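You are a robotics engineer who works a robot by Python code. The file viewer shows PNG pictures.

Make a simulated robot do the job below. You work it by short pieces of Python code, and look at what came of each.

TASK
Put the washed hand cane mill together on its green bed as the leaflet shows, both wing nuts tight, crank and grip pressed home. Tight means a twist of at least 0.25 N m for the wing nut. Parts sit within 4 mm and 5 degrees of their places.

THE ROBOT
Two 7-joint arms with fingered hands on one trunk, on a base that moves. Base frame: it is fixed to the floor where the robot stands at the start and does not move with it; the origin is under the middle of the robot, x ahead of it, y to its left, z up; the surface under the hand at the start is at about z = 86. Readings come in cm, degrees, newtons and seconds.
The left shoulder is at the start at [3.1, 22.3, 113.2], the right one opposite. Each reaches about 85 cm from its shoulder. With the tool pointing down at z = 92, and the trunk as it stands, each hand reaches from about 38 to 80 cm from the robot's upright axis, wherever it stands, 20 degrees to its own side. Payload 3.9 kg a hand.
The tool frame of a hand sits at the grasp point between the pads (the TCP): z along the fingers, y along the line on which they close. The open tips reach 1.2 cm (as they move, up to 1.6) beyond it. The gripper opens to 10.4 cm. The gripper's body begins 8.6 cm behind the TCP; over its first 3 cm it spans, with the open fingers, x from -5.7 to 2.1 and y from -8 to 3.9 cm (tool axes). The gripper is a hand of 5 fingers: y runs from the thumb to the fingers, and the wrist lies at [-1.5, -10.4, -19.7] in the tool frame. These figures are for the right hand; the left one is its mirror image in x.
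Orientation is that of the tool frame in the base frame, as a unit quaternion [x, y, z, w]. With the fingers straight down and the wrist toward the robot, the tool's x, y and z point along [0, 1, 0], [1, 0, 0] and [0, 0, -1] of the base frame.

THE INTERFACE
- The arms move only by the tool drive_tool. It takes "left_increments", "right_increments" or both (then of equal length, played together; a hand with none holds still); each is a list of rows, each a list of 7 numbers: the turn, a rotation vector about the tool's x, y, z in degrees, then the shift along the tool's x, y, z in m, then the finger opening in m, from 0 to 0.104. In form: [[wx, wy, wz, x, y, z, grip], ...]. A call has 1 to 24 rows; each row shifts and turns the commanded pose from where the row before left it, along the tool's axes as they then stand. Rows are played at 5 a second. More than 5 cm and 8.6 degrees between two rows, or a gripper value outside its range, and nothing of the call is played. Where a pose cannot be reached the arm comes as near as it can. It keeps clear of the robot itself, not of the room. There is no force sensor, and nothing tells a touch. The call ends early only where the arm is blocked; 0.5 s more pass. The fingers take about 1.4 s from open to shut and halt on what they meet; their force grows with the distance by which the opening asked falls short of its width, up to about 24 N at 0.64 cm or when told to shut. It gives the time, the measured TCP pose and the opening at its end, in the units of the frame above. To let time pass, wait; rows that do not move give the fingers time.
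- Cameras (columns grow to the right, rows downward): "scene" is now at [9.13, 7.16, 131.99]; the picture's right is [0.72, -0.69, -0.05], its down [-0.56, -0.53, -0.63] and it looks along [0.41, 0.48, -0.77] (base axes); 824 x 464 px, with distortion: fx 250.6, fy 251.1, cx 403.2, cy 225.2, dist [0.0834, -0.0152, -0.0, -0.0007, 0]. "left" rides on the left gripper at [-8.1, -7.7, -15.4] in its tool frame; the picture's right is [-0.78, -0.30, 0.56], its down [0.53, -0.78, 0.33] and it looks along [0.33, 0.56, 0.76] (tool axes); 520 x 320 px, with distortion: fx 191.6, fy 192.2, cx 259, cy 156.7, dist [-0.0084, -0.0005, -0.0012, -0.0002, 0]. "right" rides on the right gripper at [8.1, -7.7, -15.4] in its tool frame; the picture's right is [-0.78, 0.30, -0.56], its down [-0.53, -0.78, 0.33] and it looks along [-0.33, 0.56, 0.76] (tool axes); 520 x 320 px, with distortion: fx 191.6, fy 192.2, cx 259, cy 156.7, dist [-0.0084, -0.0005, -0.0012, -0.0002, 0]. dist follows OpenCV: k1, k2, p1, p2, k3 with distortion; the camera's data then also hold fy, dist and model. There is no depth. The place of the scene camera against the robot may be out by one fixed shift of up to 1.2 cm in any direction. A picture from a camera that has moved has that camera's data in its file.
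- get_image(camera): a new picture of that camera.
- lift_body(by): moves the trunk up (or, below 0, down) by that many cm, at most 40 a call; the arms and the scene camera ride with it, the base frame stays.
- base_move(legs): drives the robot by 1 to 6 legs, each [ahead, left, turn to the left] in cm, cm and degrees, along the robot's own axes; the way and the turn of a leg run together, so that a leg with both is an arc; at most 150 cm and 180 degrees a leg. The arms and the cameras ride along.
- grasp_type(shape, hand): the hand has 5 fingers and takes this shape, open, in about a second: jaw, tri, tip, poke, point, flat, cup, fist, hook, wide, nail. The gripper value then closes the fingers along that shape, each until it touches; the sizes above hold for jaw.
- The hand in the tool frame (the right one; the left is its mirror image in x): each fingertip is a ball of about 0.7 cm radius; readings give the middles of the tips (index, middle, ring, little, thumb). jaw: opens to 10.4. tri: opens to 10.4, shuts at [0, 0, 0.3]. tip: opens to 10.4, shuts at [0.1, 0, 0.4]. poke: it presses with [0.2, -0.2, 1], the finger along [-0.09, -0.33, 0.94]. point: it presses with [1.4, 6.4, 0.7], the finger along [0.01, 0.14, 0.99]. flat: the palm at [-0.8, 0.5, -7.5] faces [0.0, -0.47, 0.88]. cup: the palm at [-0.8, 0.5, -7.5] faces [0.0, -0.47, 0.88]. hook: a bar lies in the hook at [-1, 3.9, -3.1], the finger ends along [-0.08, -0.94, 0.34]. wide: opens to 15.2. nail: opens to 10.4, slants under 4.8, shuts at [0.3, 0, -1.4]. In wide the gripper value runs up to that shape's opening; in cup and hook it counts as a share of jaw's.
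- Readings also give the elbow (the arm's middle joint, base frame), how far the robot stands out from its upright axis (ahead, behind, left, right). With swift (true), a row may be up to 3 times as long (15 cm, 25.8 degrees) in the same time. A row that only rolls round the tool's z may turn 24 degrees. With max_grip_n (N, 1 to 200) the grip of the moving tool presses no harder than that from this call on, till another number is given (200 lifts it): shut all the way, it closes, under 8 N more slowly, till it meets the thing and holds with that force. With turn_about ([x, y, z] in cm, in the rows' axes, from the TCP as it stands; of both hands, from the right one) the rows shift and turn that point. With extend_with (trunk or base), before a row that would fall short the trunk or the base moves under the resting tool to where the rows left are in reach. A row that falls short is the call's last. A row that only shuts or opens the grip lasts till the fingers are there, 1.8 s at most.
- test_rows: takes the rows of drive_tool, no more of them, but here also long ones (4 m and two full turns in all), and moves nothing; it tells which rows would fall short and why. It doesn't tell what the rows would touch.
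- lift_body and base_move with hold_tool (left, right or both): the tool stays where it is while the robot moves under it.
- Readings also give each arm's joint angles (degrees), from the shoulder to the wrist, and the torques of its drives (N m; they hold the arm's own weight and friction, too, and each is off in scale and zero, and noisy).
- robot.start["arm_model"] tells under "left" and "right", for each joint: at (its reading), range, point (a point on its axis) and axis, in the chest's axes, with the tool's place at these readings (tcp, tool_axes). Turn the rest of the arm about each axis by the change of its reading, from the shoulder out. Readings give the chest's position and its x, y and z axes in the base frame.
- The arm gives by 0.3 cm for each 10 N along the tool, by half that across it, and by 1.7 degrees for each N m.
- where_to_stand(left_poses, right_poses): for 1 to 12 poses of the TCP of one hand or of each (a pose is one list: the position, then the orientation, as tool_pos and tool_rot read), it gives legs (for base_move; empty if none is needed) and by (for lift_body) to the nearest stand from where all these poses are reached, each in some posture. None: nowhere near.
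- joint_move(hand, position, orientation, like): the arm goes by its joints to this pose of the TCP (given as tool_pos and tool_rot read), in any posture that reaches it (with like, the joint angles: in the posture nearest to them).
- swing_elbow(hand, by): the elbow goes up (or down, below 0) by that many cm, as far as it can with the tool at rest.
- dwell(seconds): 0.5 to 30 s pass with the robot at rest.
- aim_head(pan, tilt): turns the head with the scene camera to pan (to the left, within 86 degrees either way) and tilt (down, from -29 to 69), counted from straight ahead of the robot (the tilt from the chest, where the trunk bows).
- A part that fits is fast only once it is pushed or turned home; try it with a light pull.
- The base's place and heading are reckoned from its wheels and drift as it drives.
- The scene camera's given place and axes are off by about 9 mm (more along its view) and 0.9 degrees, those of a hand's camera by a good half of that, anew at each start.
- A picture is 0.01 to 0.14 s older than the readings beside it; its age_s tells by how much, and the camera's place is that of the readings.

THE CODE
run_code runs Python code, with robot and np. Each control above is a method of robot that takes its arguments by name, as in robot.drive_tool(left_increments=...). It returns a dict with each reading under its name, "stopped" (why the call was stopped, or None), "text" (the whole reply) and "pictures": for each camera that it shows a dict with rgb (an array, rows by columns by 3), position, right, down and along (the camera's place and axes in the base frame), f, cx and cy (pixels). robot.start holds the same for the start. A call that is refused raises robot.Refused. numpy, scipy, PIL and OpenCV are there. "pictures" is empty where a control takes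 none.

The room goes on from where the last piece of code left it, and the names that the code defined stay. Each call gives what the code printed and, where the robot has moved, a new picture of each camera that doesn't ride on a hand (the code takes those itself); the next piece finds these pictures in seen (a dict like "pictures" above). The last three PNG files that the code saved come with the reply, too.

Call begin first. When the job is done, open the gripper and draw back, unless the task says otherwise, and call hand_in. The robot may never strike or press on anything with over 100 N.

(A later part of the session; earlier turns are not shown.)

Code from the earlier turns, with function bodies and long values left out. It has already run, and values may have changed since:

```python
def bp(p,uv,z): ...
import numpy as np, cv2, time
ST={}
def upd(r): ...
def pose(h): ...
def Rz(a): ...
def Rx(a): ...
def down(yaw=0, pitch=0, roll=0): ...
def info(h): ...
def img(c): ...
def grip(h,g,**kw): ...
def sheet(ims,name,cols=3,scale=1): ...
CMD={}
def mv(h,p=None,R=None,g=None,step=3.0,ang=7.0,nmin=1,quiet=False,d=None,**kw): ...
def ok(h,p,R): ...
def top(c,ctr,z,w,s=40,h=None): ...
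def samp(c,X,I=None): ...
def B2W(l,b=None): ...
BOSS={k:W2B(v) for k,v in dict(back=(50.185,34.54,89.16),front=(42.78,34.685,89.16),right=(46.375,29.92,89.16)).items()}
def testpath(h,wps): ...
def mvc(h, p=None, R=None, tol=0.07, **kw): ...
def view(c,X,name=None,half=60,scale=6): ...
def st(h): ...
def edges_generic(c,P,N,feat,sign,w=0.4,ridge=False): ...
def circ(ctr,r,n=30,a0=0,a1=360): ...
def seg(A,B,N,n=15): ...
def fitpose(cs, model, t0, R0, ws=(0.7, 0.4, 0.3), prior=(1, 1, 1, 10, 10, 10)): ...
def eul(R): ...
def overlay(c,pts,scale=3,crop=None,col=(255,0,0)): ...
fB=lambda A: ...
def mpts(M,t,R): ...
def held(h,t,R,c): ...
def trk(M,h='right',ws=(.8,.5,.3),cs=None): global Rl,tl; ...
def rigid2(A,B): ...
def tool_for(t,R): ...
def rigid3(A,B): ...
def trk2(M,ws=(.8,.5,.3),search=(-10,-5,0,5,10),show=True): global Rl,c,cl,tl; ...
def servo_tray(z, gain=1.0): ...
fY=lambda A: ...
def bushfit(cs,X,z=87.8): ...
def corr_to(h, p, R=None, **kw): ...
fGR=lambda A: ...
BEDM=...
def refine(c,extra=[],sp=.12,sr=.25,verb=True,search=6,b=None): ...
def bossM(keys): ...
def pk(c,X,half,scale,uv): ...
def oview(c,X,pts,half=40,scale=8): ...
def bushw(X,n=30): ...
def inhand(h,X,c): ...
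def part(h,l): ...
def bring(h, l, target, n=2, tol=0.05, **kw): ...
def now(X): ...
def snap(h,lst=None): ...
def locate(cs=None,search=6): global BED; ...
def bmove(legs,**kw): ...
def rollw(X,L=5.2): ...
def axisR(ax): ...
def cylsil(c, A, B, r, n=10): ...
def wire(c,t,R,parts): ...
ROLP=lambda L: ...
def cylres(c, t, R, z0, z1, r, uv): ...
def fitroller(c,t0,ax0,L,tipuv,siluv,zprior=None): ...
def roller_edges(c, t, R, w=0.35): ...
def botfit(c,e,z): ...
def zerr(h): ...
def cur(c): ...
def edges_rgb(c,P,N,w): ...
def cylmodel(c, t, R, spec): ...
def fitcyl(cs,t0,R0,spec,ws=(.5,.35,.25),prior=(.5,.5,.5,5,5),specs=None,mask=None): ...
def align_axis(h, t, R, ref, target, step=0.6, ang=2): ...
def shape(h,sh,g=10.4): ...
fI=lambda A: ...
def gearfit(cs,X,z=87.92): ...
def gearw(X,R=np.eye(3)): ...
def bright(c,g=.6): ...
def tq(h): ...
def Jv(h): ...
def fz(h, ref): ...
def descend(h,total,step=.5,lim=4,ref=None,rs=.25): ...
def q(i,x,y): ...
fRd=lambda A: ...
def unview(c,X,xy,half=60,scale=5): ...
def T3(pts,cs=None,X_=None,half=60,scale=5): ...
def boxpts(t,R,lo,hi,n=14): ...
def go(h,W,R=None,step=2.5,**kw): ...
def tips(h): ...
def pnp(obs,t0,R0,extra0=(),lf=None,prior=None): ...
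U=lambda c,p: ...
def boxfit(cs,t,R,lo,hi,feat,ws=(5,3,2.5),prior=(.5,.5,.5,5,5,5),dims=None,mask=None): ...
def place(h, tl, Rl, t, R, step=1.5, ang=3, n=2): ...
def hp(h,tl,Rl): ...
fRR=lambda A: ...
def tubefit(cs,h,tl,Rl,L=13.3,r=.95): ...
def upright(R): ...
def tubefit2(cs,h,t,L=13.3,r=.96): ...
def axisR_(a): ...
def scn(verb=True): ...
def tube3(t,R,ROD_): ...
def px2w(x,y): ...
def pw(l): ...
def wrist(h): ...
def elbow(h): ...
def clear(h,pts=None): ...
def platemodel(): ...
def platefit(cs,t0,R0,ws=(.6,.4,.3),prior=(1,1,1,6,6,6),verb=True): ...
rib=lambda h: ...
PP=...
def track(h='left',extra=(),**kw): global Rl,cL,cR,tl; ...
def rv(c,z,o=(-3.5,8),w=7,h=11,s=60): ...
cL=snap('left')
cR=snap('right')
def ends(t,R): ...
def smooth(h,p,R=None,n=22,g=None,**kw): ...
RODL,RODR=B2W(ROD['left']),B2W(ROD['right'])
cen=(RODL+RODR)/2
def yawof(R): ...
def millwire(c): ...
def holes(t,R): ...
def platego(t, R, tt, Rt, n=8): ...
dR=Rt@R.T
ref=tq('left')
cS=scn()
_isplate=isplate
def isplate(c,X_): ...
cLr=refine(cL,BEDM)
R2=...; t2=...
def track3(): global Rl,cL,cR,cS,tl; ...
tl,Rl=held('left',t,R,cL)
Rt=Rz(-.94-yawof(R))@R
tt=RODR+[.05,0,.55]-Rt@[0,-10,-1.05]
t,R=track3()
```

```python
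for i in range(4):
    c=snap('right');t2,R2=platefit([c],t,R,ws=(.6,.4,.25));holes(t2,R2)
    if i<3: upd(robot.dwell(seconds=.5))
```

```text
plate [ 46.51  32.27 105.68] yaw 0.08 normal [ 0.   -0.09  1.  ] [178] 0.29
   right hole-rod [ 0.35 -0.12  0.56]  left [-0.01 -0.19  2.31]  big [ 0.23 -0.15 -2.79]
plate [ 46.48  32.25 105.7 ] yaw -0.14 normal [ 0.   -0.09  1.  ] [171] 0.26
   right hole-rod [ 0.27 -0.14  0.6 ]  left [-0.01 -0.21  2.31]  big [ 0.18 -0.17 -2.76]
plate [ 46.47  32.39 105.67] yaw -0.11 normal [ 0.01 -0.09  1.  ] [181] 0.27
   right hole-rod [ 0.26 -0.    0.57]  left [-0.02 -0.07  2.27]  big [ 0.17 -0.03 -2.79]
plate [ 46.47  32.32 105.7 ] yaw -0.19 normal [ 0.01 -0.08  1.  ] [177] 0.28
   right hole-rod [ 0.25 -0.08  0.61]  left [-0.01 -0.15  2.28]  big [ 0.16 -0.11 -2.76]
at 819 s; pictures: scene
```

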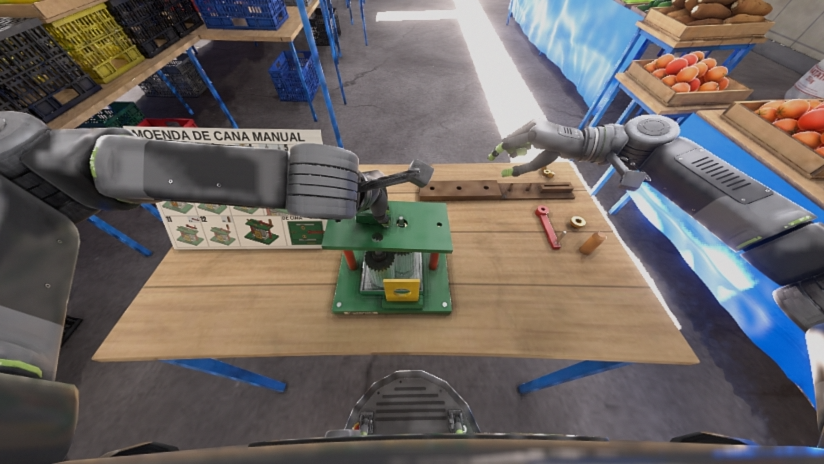

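```python
p,Rh=CMD['left'];ref=tq('left')
smooth('left',p+[-.07,.03,-1.1],Rz(-.4)@Rh,n=8)
t,R=track3();print('F',fz('left',ref))
sheet([oview(c,cen+[0,-6,1],[],half=50,scale=6) for c in (cL,cR,cS)]+[oview(c,cen+[0,-6,1],[PP@R.T+t,millwire(c)],half=50,scale=6) for c in (cL,cR,cS)],'b.png',3)
```

```text
left p=[ 46.14  33.25 106.09] yaw,pitch,roll=[  2.5   1.4 -10.5] g=0.46 q=[89.9, 34.9, -93.1, 132.1, 47.9, -85.7, 105.1] elbow=[ 36.  68. 126.]
plate [ 46.37  32.25 104.71] yaw 0.48 normal [ 0.02 -0.03  1.  ] [140] 0.26
   right hole-rod [ 0.25 -0.23  0.15]  left [-0.24 -0.24  0.78]  big [ 0.08 -0.23 -3.62]
all: yaw 0.25 normal [ 0.01 -0.04  1.  ] in hand [-0.72  0.09  1.55] g 0.46
   right hole-rod [ 0.15 -0.2   0.04]  left [-0.25 -0.21  0.86]  big [ 0.01 -0.2  -3.65]
F 1.903557721462561
at 820 s; pictures: scene, b.png
```

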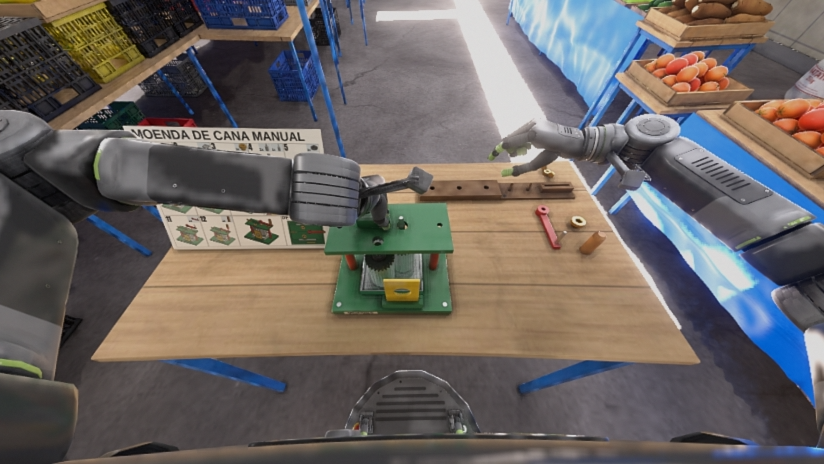

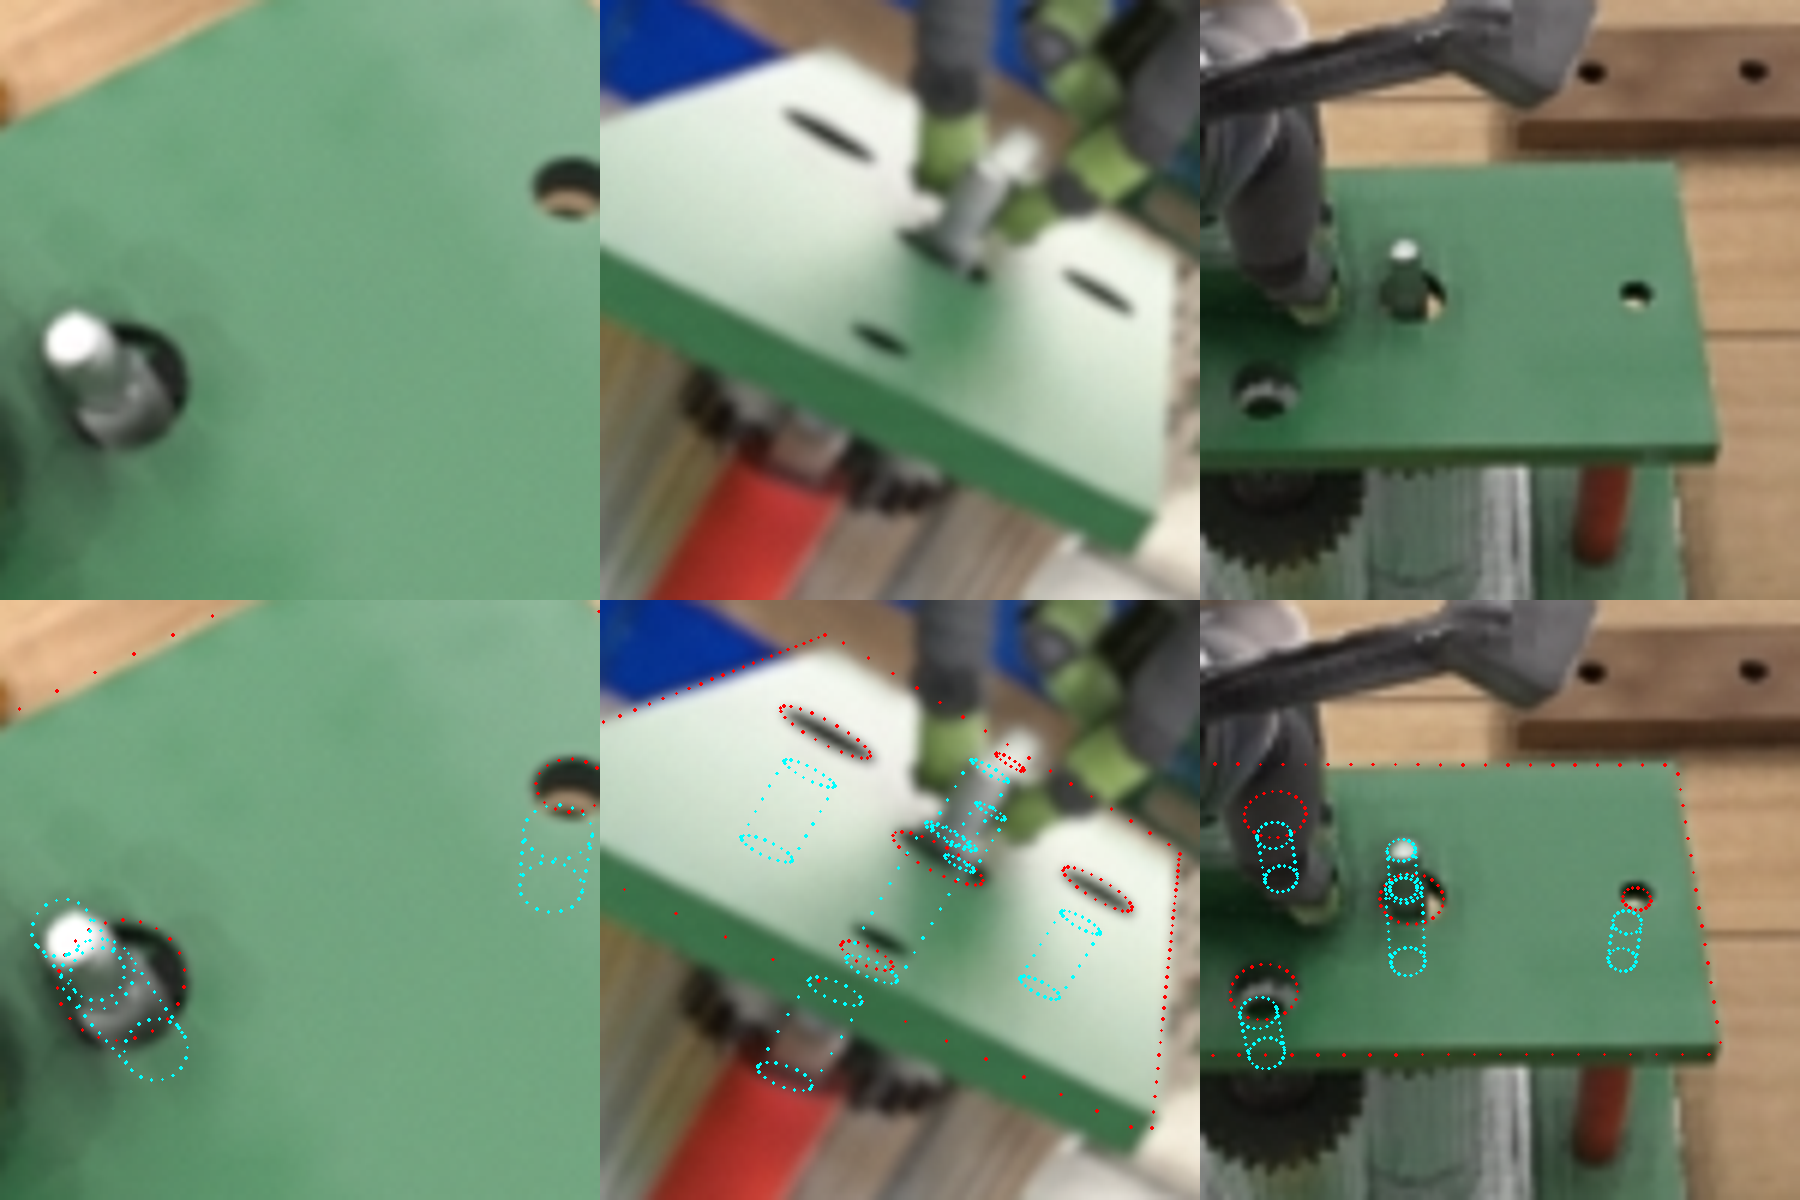

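```python
R0_=Rz(yawof(R))@Rx(.3);t0_=t+[0,0,.1]
for cs in ([cR],[cL],[cS],[cL,cR,cS]):
    t2,R2=platefit(cs,t0_,R0_,ws=(.6,.4,.3,.2));holes(t2,R2)
t,R=t2,R2;tl,Rl=held('left',t,R,cL)
# shafts as seen relative to holes
for c in (cL,cR,cS):
    tt,RR,qq=fitcyl([c],np.r_[B2W(BOSS['right'])[:2],107.2],np.eye(3),[('sil',-1.8,-.2,.42),('far',0,.38)],prior=(.3,.3,.05,.1,.1));print(c['h'],'peg',tt.round(2),qq)
sheet([oview(c,cen+[0,-6,1],[PP@R.T+t,millwire(c)],half=50,scale=6) for c in (cL,cR,cS)],'b.png',3)
sheet([top(cL,cen[:2]+[0,-3],t[2],22,s=75,h=13)],'a.png',1)
```

```text
plate [ 46.37  32.48 104.68] yaw 0.19 normal [ 0.02 -0.01  1.  ] [165] 0.18
   right hole-rod [ 0.2  -0.03  0.37]  left [-0.19 -0.03  0.48]  big [ 0.07 -0.03 -3.58]
plate [ 46.25  32.29 104.32] yaw -0.06 normal [ 0.01 -0.01  1.  ] [147] 0.4
   right hole-rod [ 0.06 -0.22  0.  ]  left [-0.25 -0.22  0.13]  big [-0.04 -0.22 -3.95]
plate [ 46.71  32.3  104.26] yaw -0.18 normal [ 0.03 -0.01  1.  ] [140] 0.22
   right hole-rod [ 0.46 -0.21 -0.04]  left [ 0.2  -0.21  0.05]  big [ 0.38 -0.22 -4.01]
plate [ 46.34  32.32 104.69] yaw 0.18 normal [ 0.02 -0.    1.  ] [116, 167, 137] 0.4
   right hole-rod [ 0.17 -0.19  0.4 ]  left [-0.22 -0.19  0.48]  big [ 0.04 -0.19 -3.57]
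left peg [ 46.05  29.89 107.2 ] ([17], np.float64(0.27))
right peg [ 46.4   30.15 107.21] ([17], np.float64(0.19))
scene peg [ 46.24  29.87 107.2 ] ([16], np.float64(0.23))
at 820 s; pictures: b.png, a.png
```

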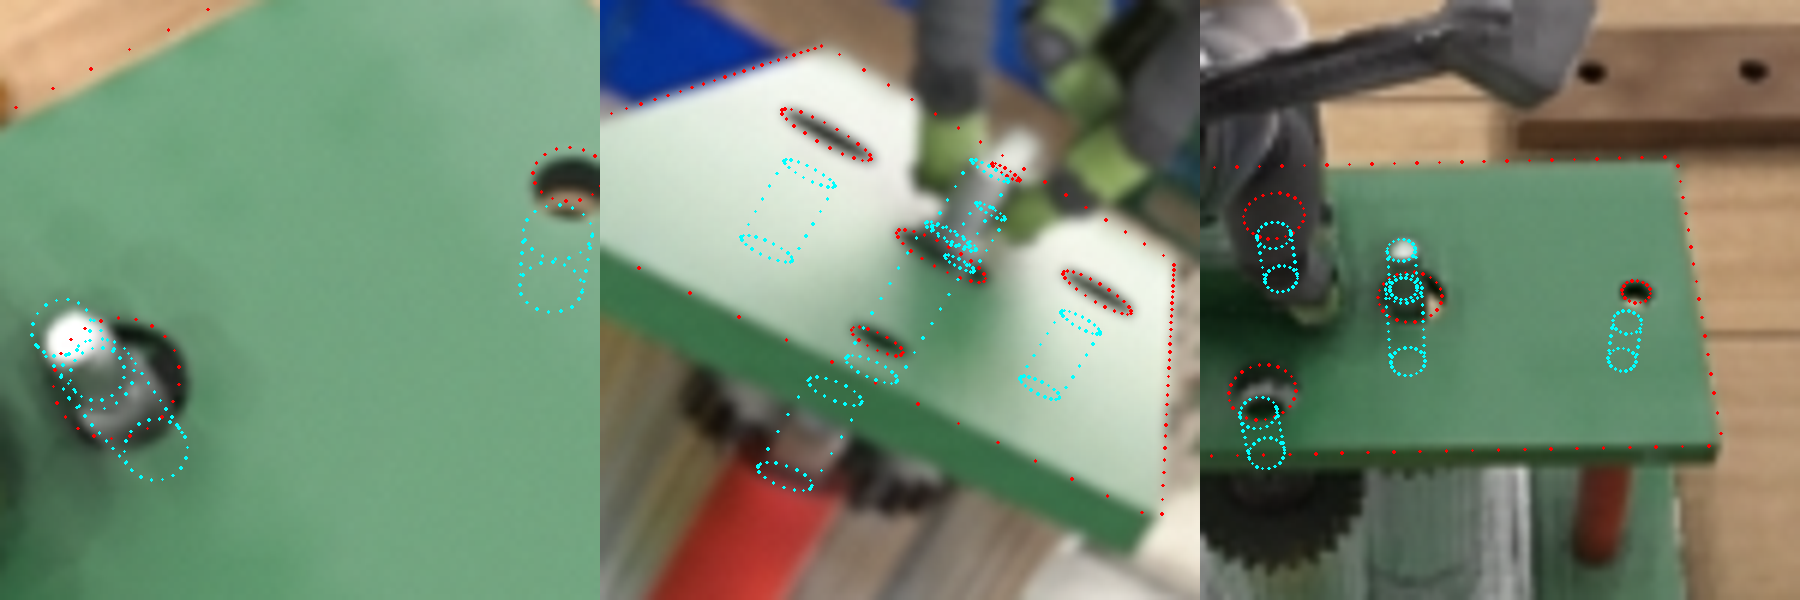

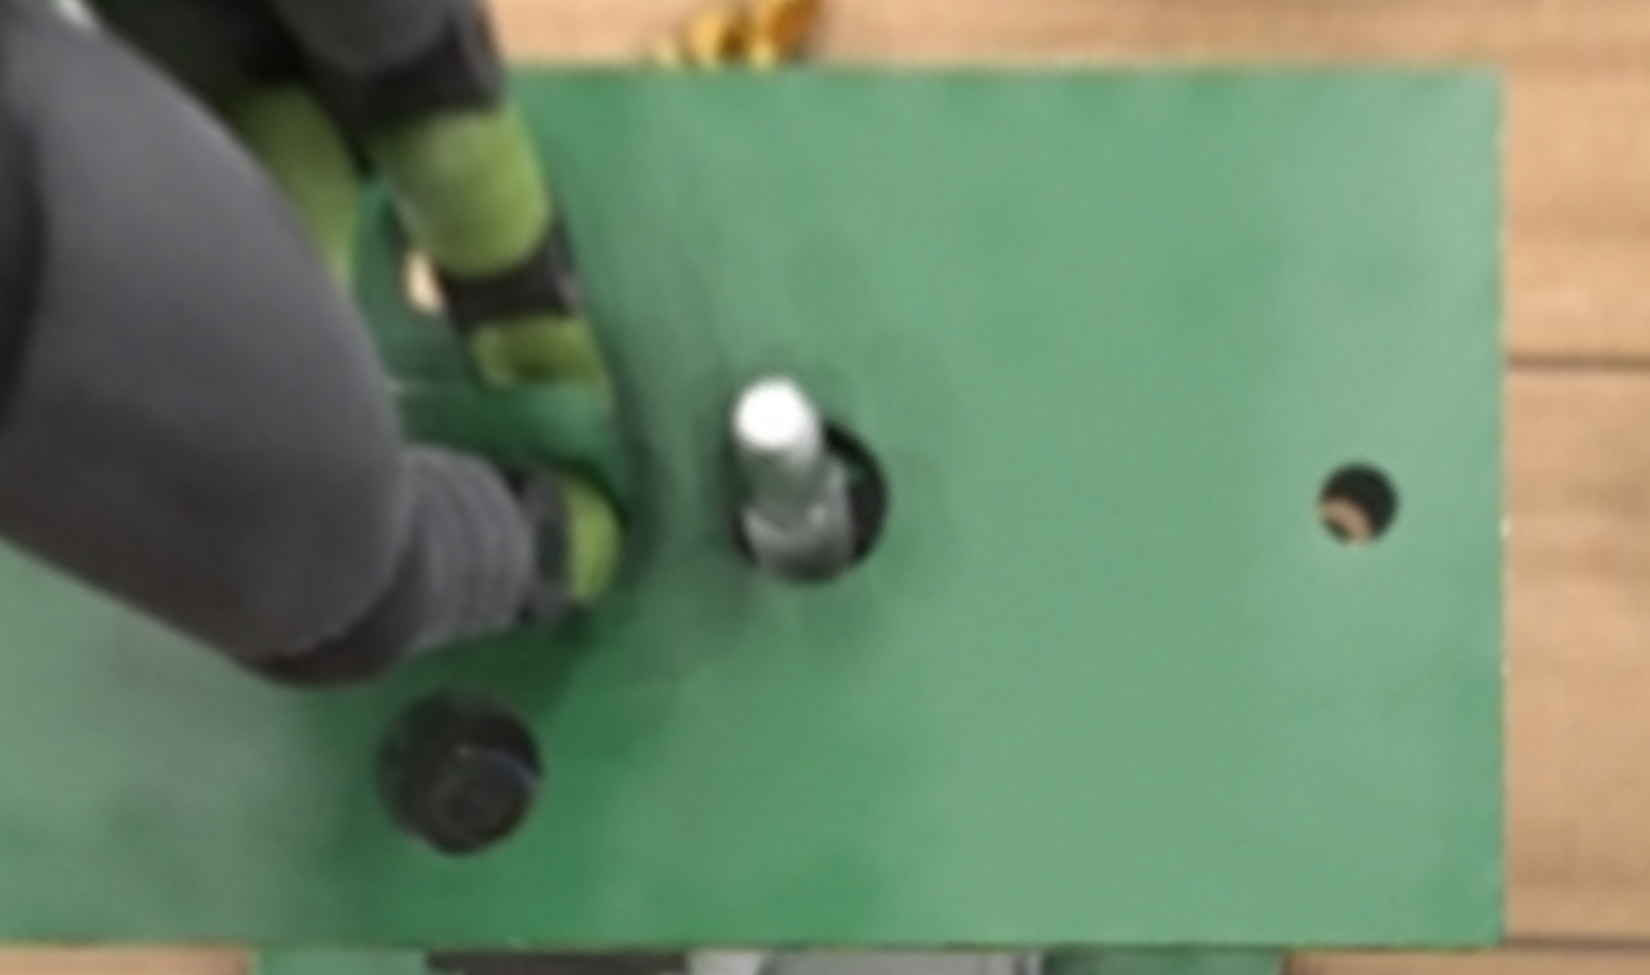

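```python
def track3():
    global tl,Rl,cL,cR,cS
    cL=snap('left');cR=snap('right');cS=scn(False)
    t,R=cL['tp']+cL['tR']@tl,cL['tR']@Rl
    best=None
    t,R=platefit([cL],t,R,ws=(1.0,.7,.45,.3,.2),verb=False);tl,Rl=held('left',t,R,cL)
    print('L yaw',yawof(R).round(2),'normal',R[:,2].round(3),'in hand',tl.round(2),'g',ST['left_grip_width']);holes(t,R)
    for c,dz in ((cR,.35),(cS,0)):
        t2,R2=platefit([c],t+[.1,.1,dz],R,ws=(.6,.4,.3,.2),verb=False);print(c['h'],'yaw',yawof(R2).round(2),R2[:,2].round(3));holes(t2,R2)
    return t,R
t,R=platefit([cL],t0_-[0,0,.3],R0_,ws=(.6,.4,.3,.2));tl,Rl=held('left',t,R,cL)
p,Rh=CMD['left']
smooth('left',p+[-.06,.22,0.0],Rz(-1.2)@Rh,n=6)
t,R=track3();print('F',fz('left',ref))
sheet([oview(c,cen+[0,-6,1],[],half=50,scale=6) for c in (cL,cR,cS)],'b.png',3)
```

```text
plate [ 46.25  32.29 104.32] yaw -0.08 normal [ 0.01 -0.01  1.  ] [147] 0.36
left p=[ 46.07  33.28 106.02] yaw,pitch,roll=[  1.4   1.2 -10.2] g=0.46 q=[89.8, 35.4, -93.2, 132.1, 48.1, -84.9, 103.8] elbow=[ 36.  68. 126.]
L yaw -0.59 normal [ 0.01 -0.05  1.  ] in hand [-0.36 -0.01  1.86] g 0.46
   right hole-rod [-0.19  0.15 -0.51]  left [-0.3   0.12  0.53]  big [-0.22  0.13 -4.12]
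right yaw -0.41 [ 0.01 -0.06  1.  ]
   right hole-rod [-0.    0.41 -0.4 ]  left [-0.18  0.37  0.83]  big [-0.06  0.39 -3.94]
scene yaw -0.87 [ 0.03 -0.05  1.  ]
   right hole-rod [ 0.26  0.12 -0.63]  left [0.27 0.1  0.37]  big [ 0.28  0.11 -4.25]
F -0.12858901274137471
at 822 s; pictures: scene, b.png
```

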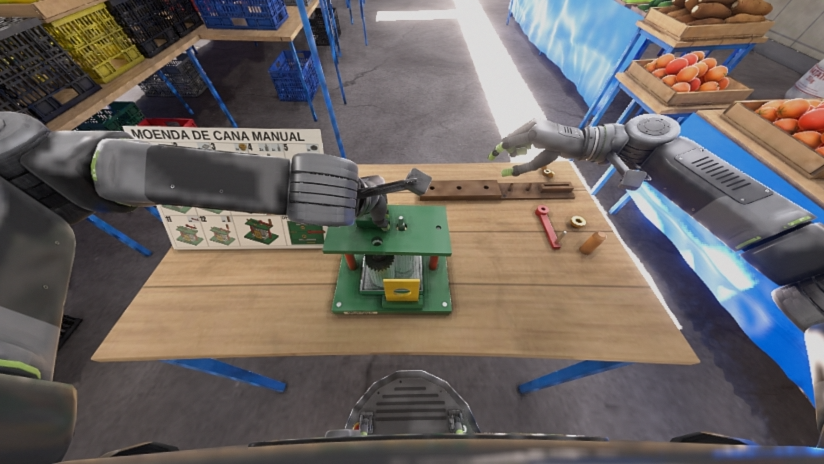

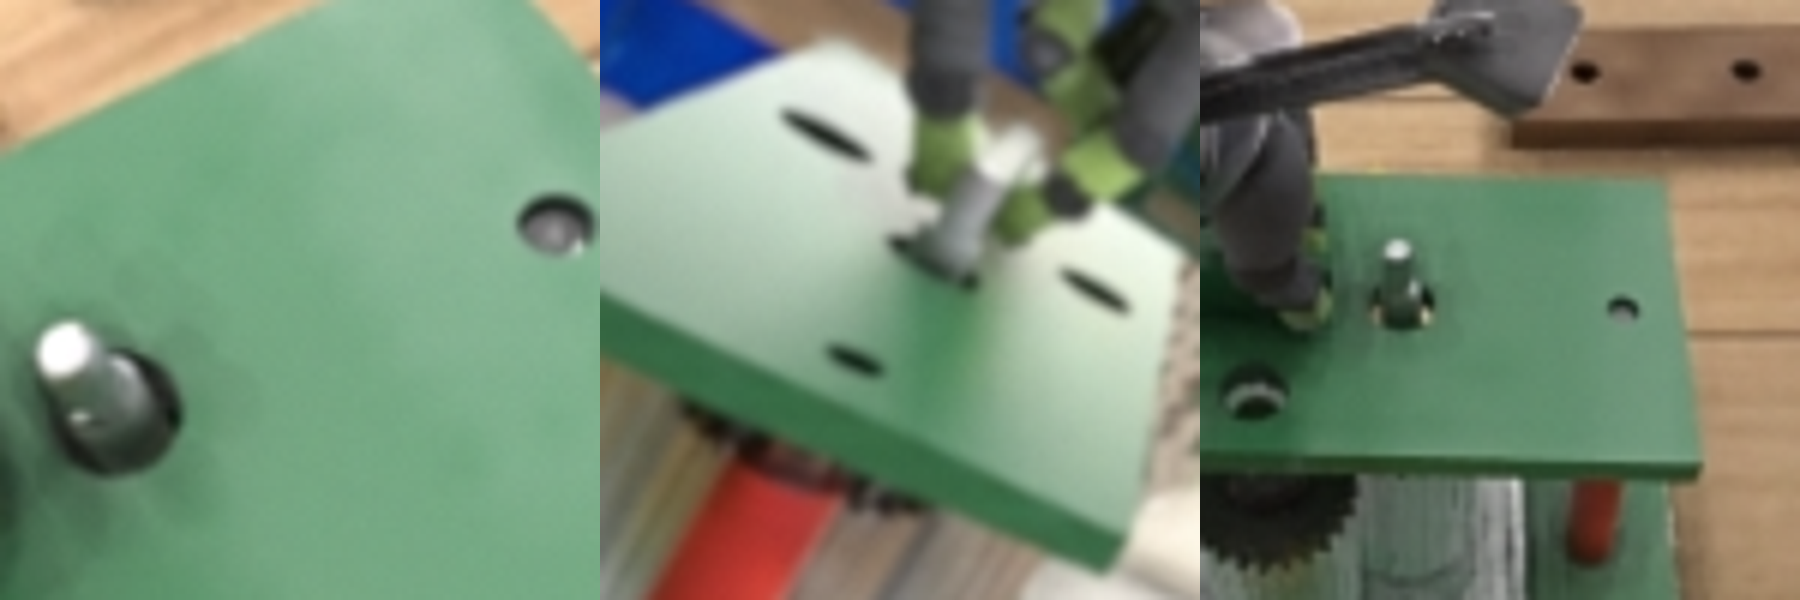

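```python
p,Rh=CMD['left']
smooth('left',p+[.09,-.04,-1.0],Rh,n=8)
t,R=track3();print('F',fz('left',ref))
sheet([oview(c,cen+[0,0,0],[],half=75,scale=4) for c in (cL,cR,cS)],'b.png',3)
```

```text
left p=[ 46.19  33.33 105.07] yaw,pitch,roll=[  1.4   1.2 -10.2] g=0.46 q=[88.5, 35.4, -94.0, 131.8, 46.2, -84.3, 104.0] elbow=[ 36.  68. 126.]
L yaw -0.81 normal [ 0.01 -0.05  1.  ] in hand [-0.57  0.    2.  ] g 0.46
   right hole-rod [-0.08 -0.03 -1.55]  left [-0.12 -0.06 -0.55]  big [-0.08 -0.04 -5.17]
right yaw -0.53 [ 0.02 -0.06  1.  ]
   right hole-rod [ 0.09  0.4  -1.31]  left [-0.04  0.36 -0.14]  big [ 0.05  0.38 -4.87]
scene yaw -0.84 [ 0.03 -0.05  1.  ]
   right hole-rod [ 0.29 -0.01 -1.61]  left [ 0.29 -0.04 -0.56]  big [ 0.3  -0.03 -5.21]
F 0.603722465647303
at 823 s; pictures: scene, b.png
```

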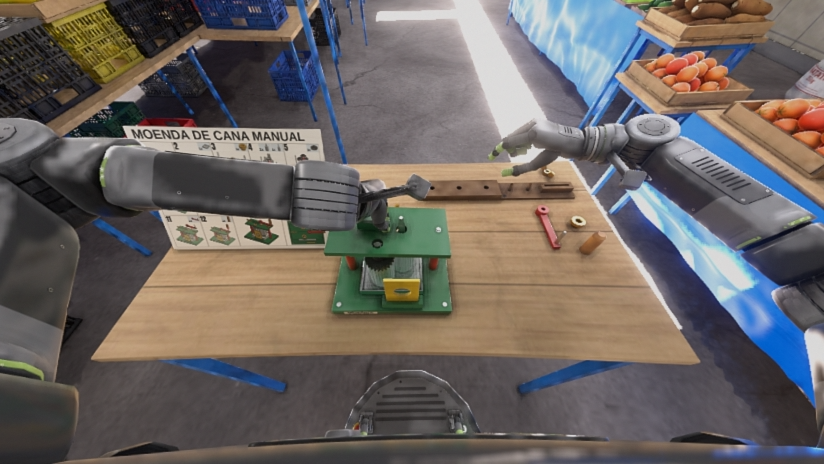

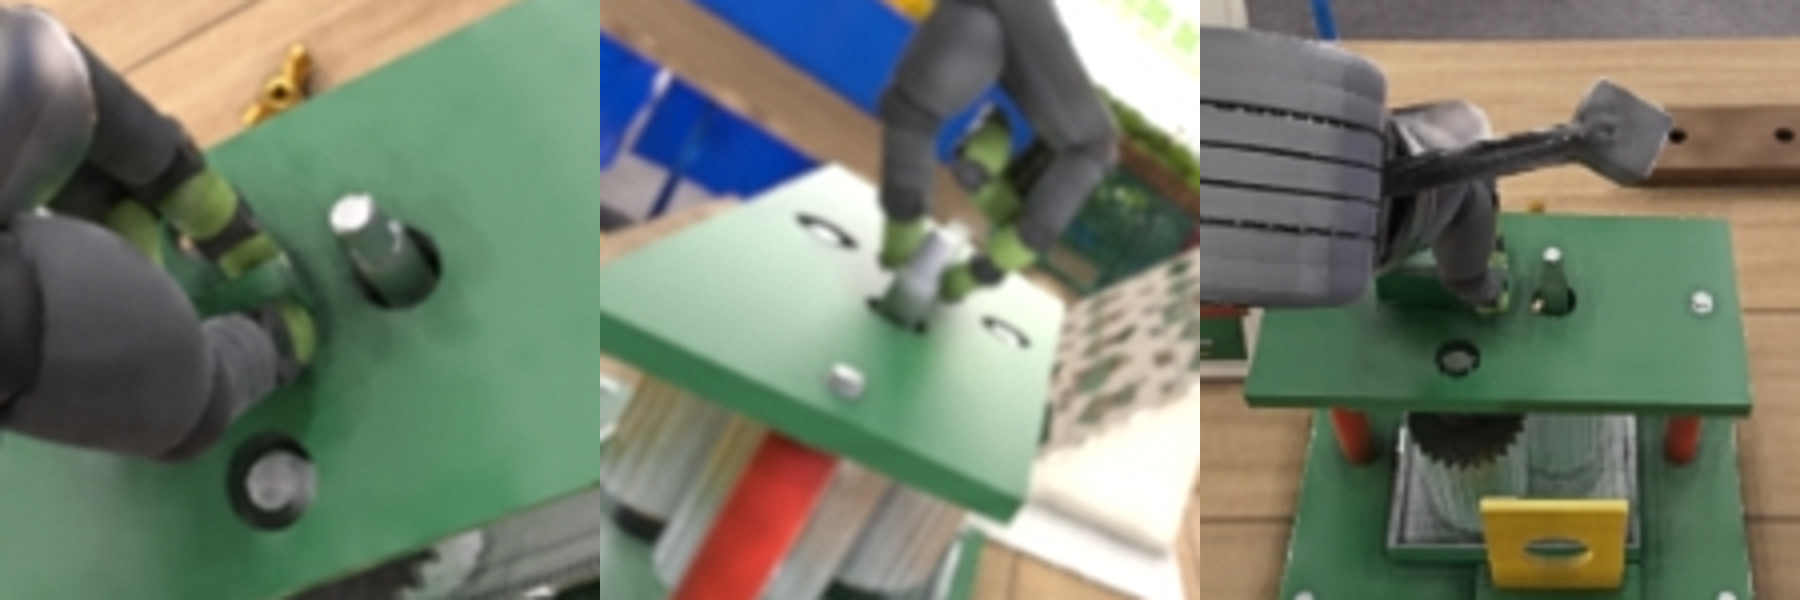

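```python
F=descend('left',2.1,step=.35,lim=8,ref=ref)
t,R=track3()
sheet([oview(c,cen+[0,0,0],[],half=75,scale=4) for c in (cL,cR,cS)],'b.png',3)
```

```text
z=104.57 lag=-0.15 F=0.3 g=0.46
  z=104.33 lag=-0.04 F=1.0 g=0.46
  z=104.01 lag=-0.01 F=0.4 g=0.46
  z=103.84 lag=0.17 F=3.8 g=0.46
  z=103.80 lag=0.48 F=12.0 g=0.45
L yaw -0.75 normal [-0.   -0.01  1.  ] in hand [-0.4   0.    1.77] g 0.45
   right hole-rod [ 0.09  0.01 -2.22]  left [ 0.02  0.01 -2.03]  big [ 0.07  0.   -6.15]
right yaw -0.83 [ 0. -0.  1.]
   right hole-rod [ 0.15  0.28 -1.99]  left [ 0.11  0.28 -1.93]  big [ 0.15  0.27 -5.97]
scene yaw -0.96 [0.03 0.   1.  ]
   right hole-rod [ 0.37 -0.15 -2.35]  left [ 0.38 -0.15 -2.38]  big [ 0.39 -0.15 -6.36]
at 827 s; pictures: scene, b.png
```

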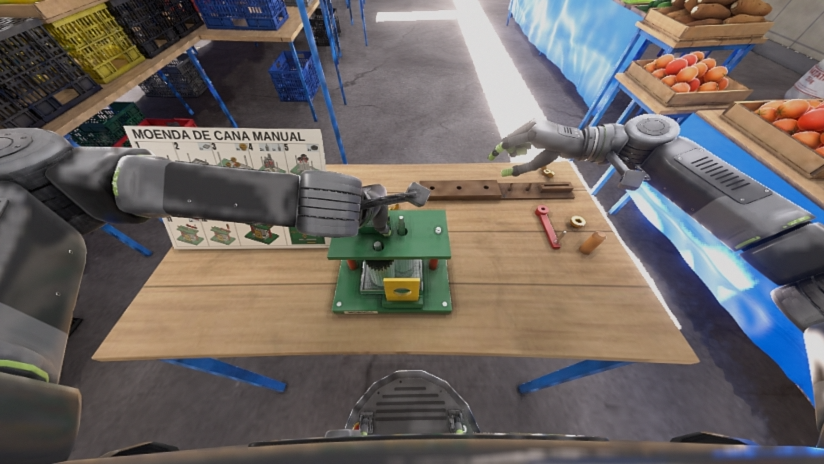

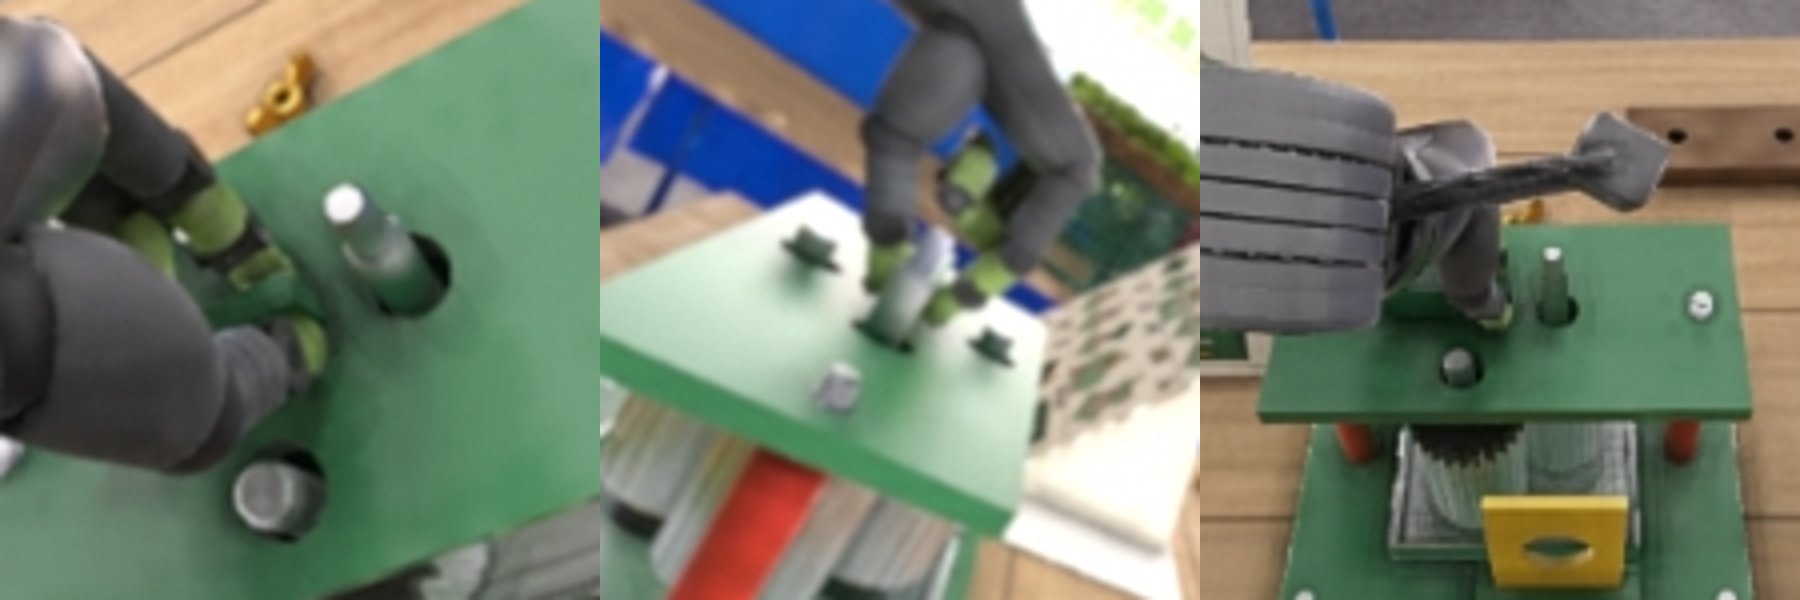

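```python
mv('left',d=[0,0,.25],quiet=True)
grip('left',2.0);upd(robot.dwell(seconds=.6))
mv('left',d=[0,0,7],step=1.2)
go('left',[([45,44,114],down(-30,10))],step=3)
cL=snap('left');cR=snap('right');cS=scn()
for c in (cL,cR,cS): t,R=platefit([c],np.r_[cen[:2],102.1],Rz(-.94))
sheet([oview(c,cen+[0,0,-2],[],half=100,scale=3) for c in (cL,cR,cS)],'b.png',3)
```

```text
left p=[ 46.15  33.31 110.54] yaw,pitch,roll=[  1.4   1.4 -10.4] g=2.21 q=[94.9, 35.6, -88.9, 131.7, 56.0, -86.4, 101.6] elbow=[ 36.  69. 129.] err [-0.07  0.06 -0.04] [ 0.1 -0.   0.3]
2 every row is in reach
left p=[ 44.92  44.12 114.08] yaw,pitch,roll=[-30.1  10.2   0.3] g=2.21 q=[97.3, 67.1, -86.0, 139.4, 65.4, -61.1, 50.0] elbow=[ 23.  80. 129.]
 refine scene 2 screws [ 0.66  0.41 -0.36  1.25  1.12 -0.97] res [0.1 0.4]
plate [ 46.33  32.51 102.01] yaw -1.15 normal [ 0. -0.  1.] [179] 0.26
plate [ 46.36  32.61 102.28] yaw -0.58 normal [ 0. -0.  1.] [173] 0.25
plate [ 46.91  32.4  101.85] yaw -1.04 normal [0.02 0.   1.  ] [180] 0.13
at 833 s; pictures: scene, b.png
```

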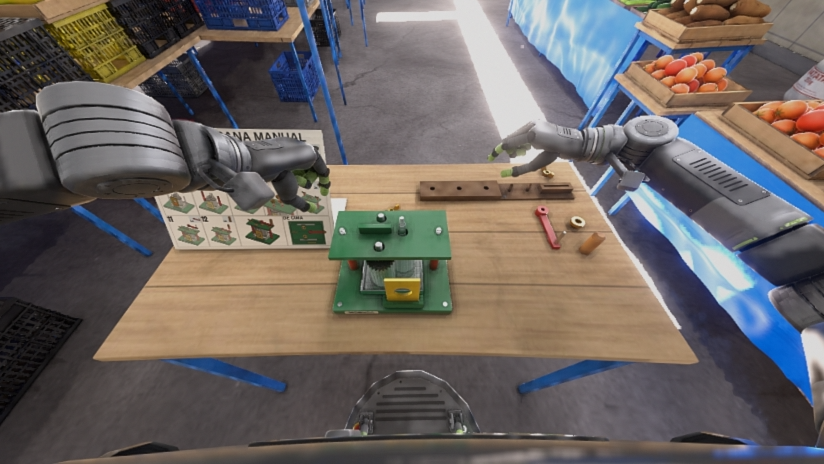

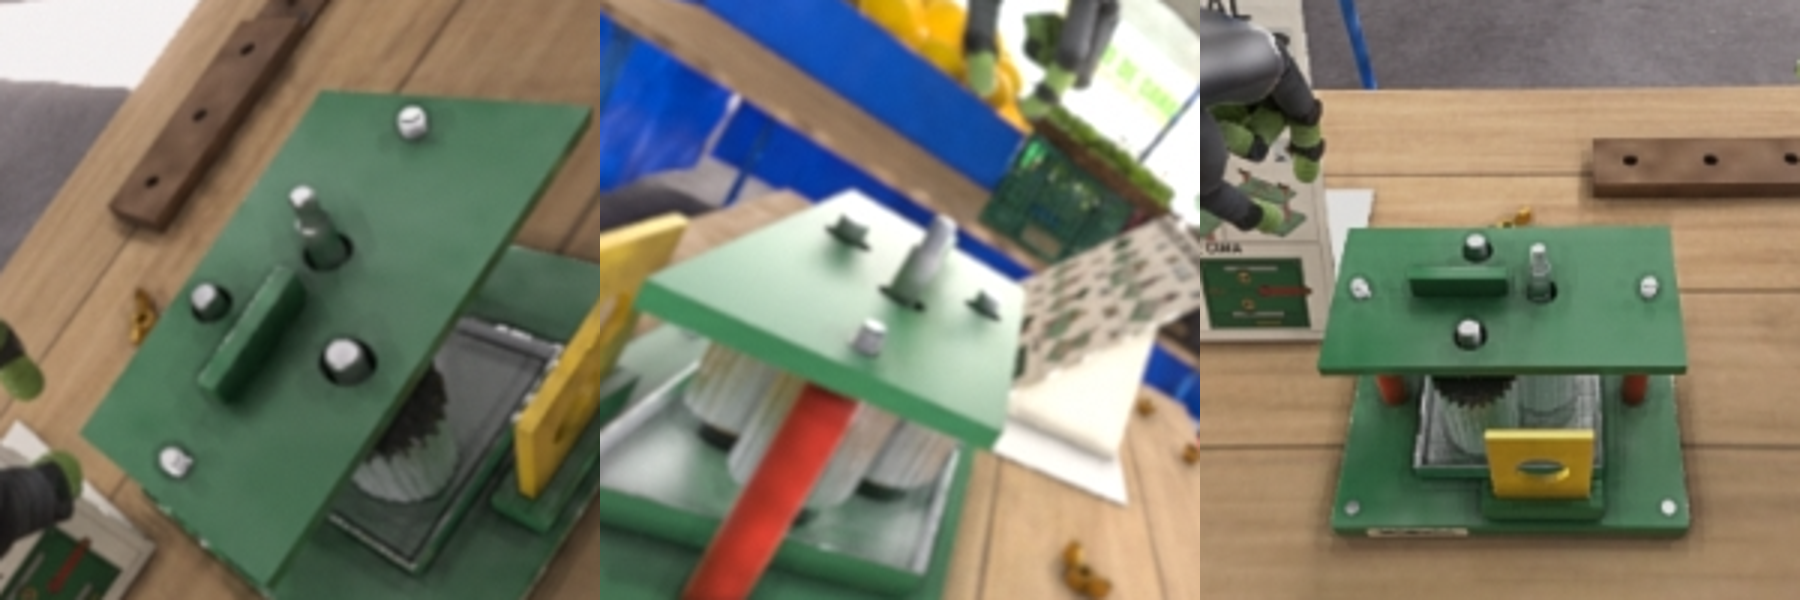

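```python
print(ST.get('stands out'),[k for k in ST if 'left' not in k and 'right' not in k])
go('right',[([58,-8,110],down(65,30)),([58,-20,106],down(40,5))],step=4)
shape('right','tri',4.4)
BV=[];snap('right',BV)
go('right',[([59.7,-18.5,99],down(40,0))],step=3);snap('right',BV)
print(ok('right',[59.7,-18.5,87.7],down(40,0)))
sheet([view(c,[58,-16,88],half=70,scale=6) for c in BV],'a.png',2)
```

```text
[56.0, 30.9, 57.9, 55.6] ['stopped', 'text', 'time_s', 'robot x, y, heading', 'stands out', 'chest position', 'chest axes', 'head pan, tilt']
4 every row is in reach
right p=[ 57.88 -19.94 106.07] yaw,pitch,roll=[40.   4.9  0.4] g=3.56 q=[61.0, 72.1, -52.5, 70.2, 109.5, -67.2, -49.5] elbow=[ 20. -24. 122.]
1 every row is in reach
right p=[ 59.67 -18.64  99.12] yaw,pitch,roll=[40.1  0.   0.4] g=4.3 q=[59.4, 65.7, -57.5, 65.4, 105.0, -62.9, -50.3] elbow=[ 22. -23. 120.]
True
at 840 s; pictures: scene, a.png
```

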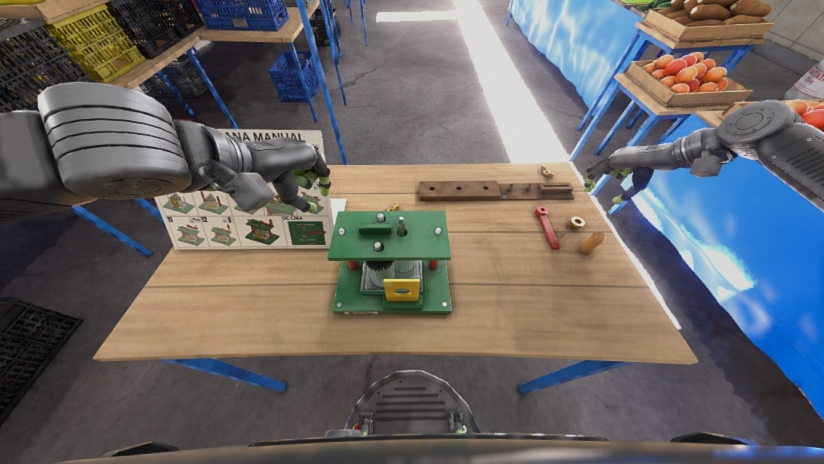

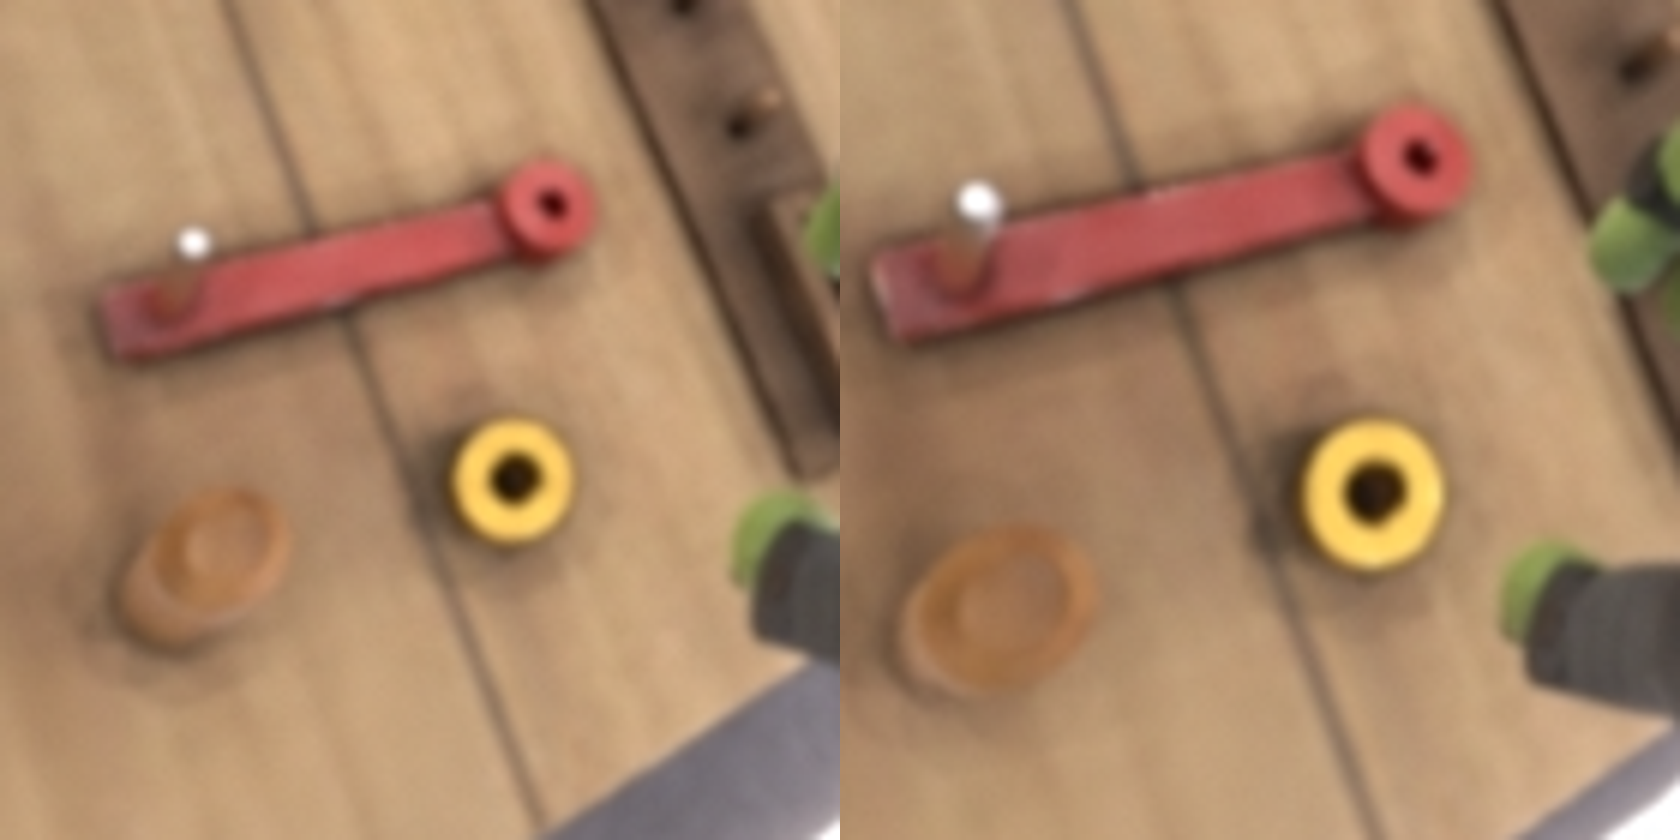

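```python
CRV=list(BV)
B4=bushfit(BV[1:],[59.7,-18.5],87.75);print(B4.round(2))
X=[58,-16,88]
WGtop=T3([(238,542),(1030,598)],BV,X,70,6);print('grip top',WGtop)
print('grip foot',bp(BV[0],unview(BV[0],X,(168,598),70,6),85.95).round(2))
mv('right',[*B4[:2],92],step=2,quiet=True)
c=snap('right');B4=bushfit([c],B4,87.75)
mv('right',[*B4[:2],88.5],step=1.2,quiet=True);bring('right',np.zeros(3),np.r_[B4[:2],87.7],step=.6)
c0=snap('right')
grip('right',0,max_grip_n=13);upd(robot.dwell(seconds=1.2));print(info('right'));tips('right')
c1=snap('right')
mv('right',d=[0,0,3],step=.8);tips('right');c2=snap('right')
sheet([view(c,B4+[0,0,1],half=50,scale=6) for c in (c0,c1,c2)],'a.png',3)
```

```text
(array([ 59.89, -18.35,  87.75,   1.72]), np.float64(0.023994499340592723)) (array([ 59.89, -18.35,  87.75,   0.71]), np.float64(0.042246283182535815))
[ 59.89 -18.35  87.75]
grip top (array([ 51.78, -17.44,  93.04]), [array([ 0.05, -0.01]), array([-0.08, -0.04])])
grip foot [ 51.28 -17.43  85.95]
(array([ 59.97, -18.45,  87.75,   1.7 ]), np.float64(0.04550950176484958)) (array([ 59.95, -18.45,  87.75,   0.72]), np.float64(0.027042917637822572))
at [ 59.97 -18.42  87.72] off [0.02 0.03 0.02]
right p=[ 59.98 -18.4   87.76] yaw,pitch,roll=[40.1  0.   0.4] g=2.33 q=[49.0, 57.6, -55.6, 53.9, 107.4, -54.8, -62.1] elbow=[ 24. -20. 115.]
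[[0.97, 1.79, 0.46], [-0.93, 1.66, 0.36], [-2.49, -0.61, -6.5], [-3.69, -0.56, -6.97], [-0.02, -2.29, 0.3]]
right p=[ 59.82 -18.4   90.82] yaw,pitch,roll=[40.1 -0.1  0.2] g=2.38 q=[52.3, 60.6, -57.9, 58.0, 107.6, -56.1, -58.5] elbow=[ 24. -22. 117.] err [-0.18  0.06  0.06] [0.1 0.2 0.1]
[[0.9, 1.84, 0.44], [-0.89, 1.62, 0.32], [-2.53, -0.48, -6.51], [-3.69, -0.56, -6.97], [0.14, -2.24, 0.31]]
at 847 s; pictures: scene, a.png
```

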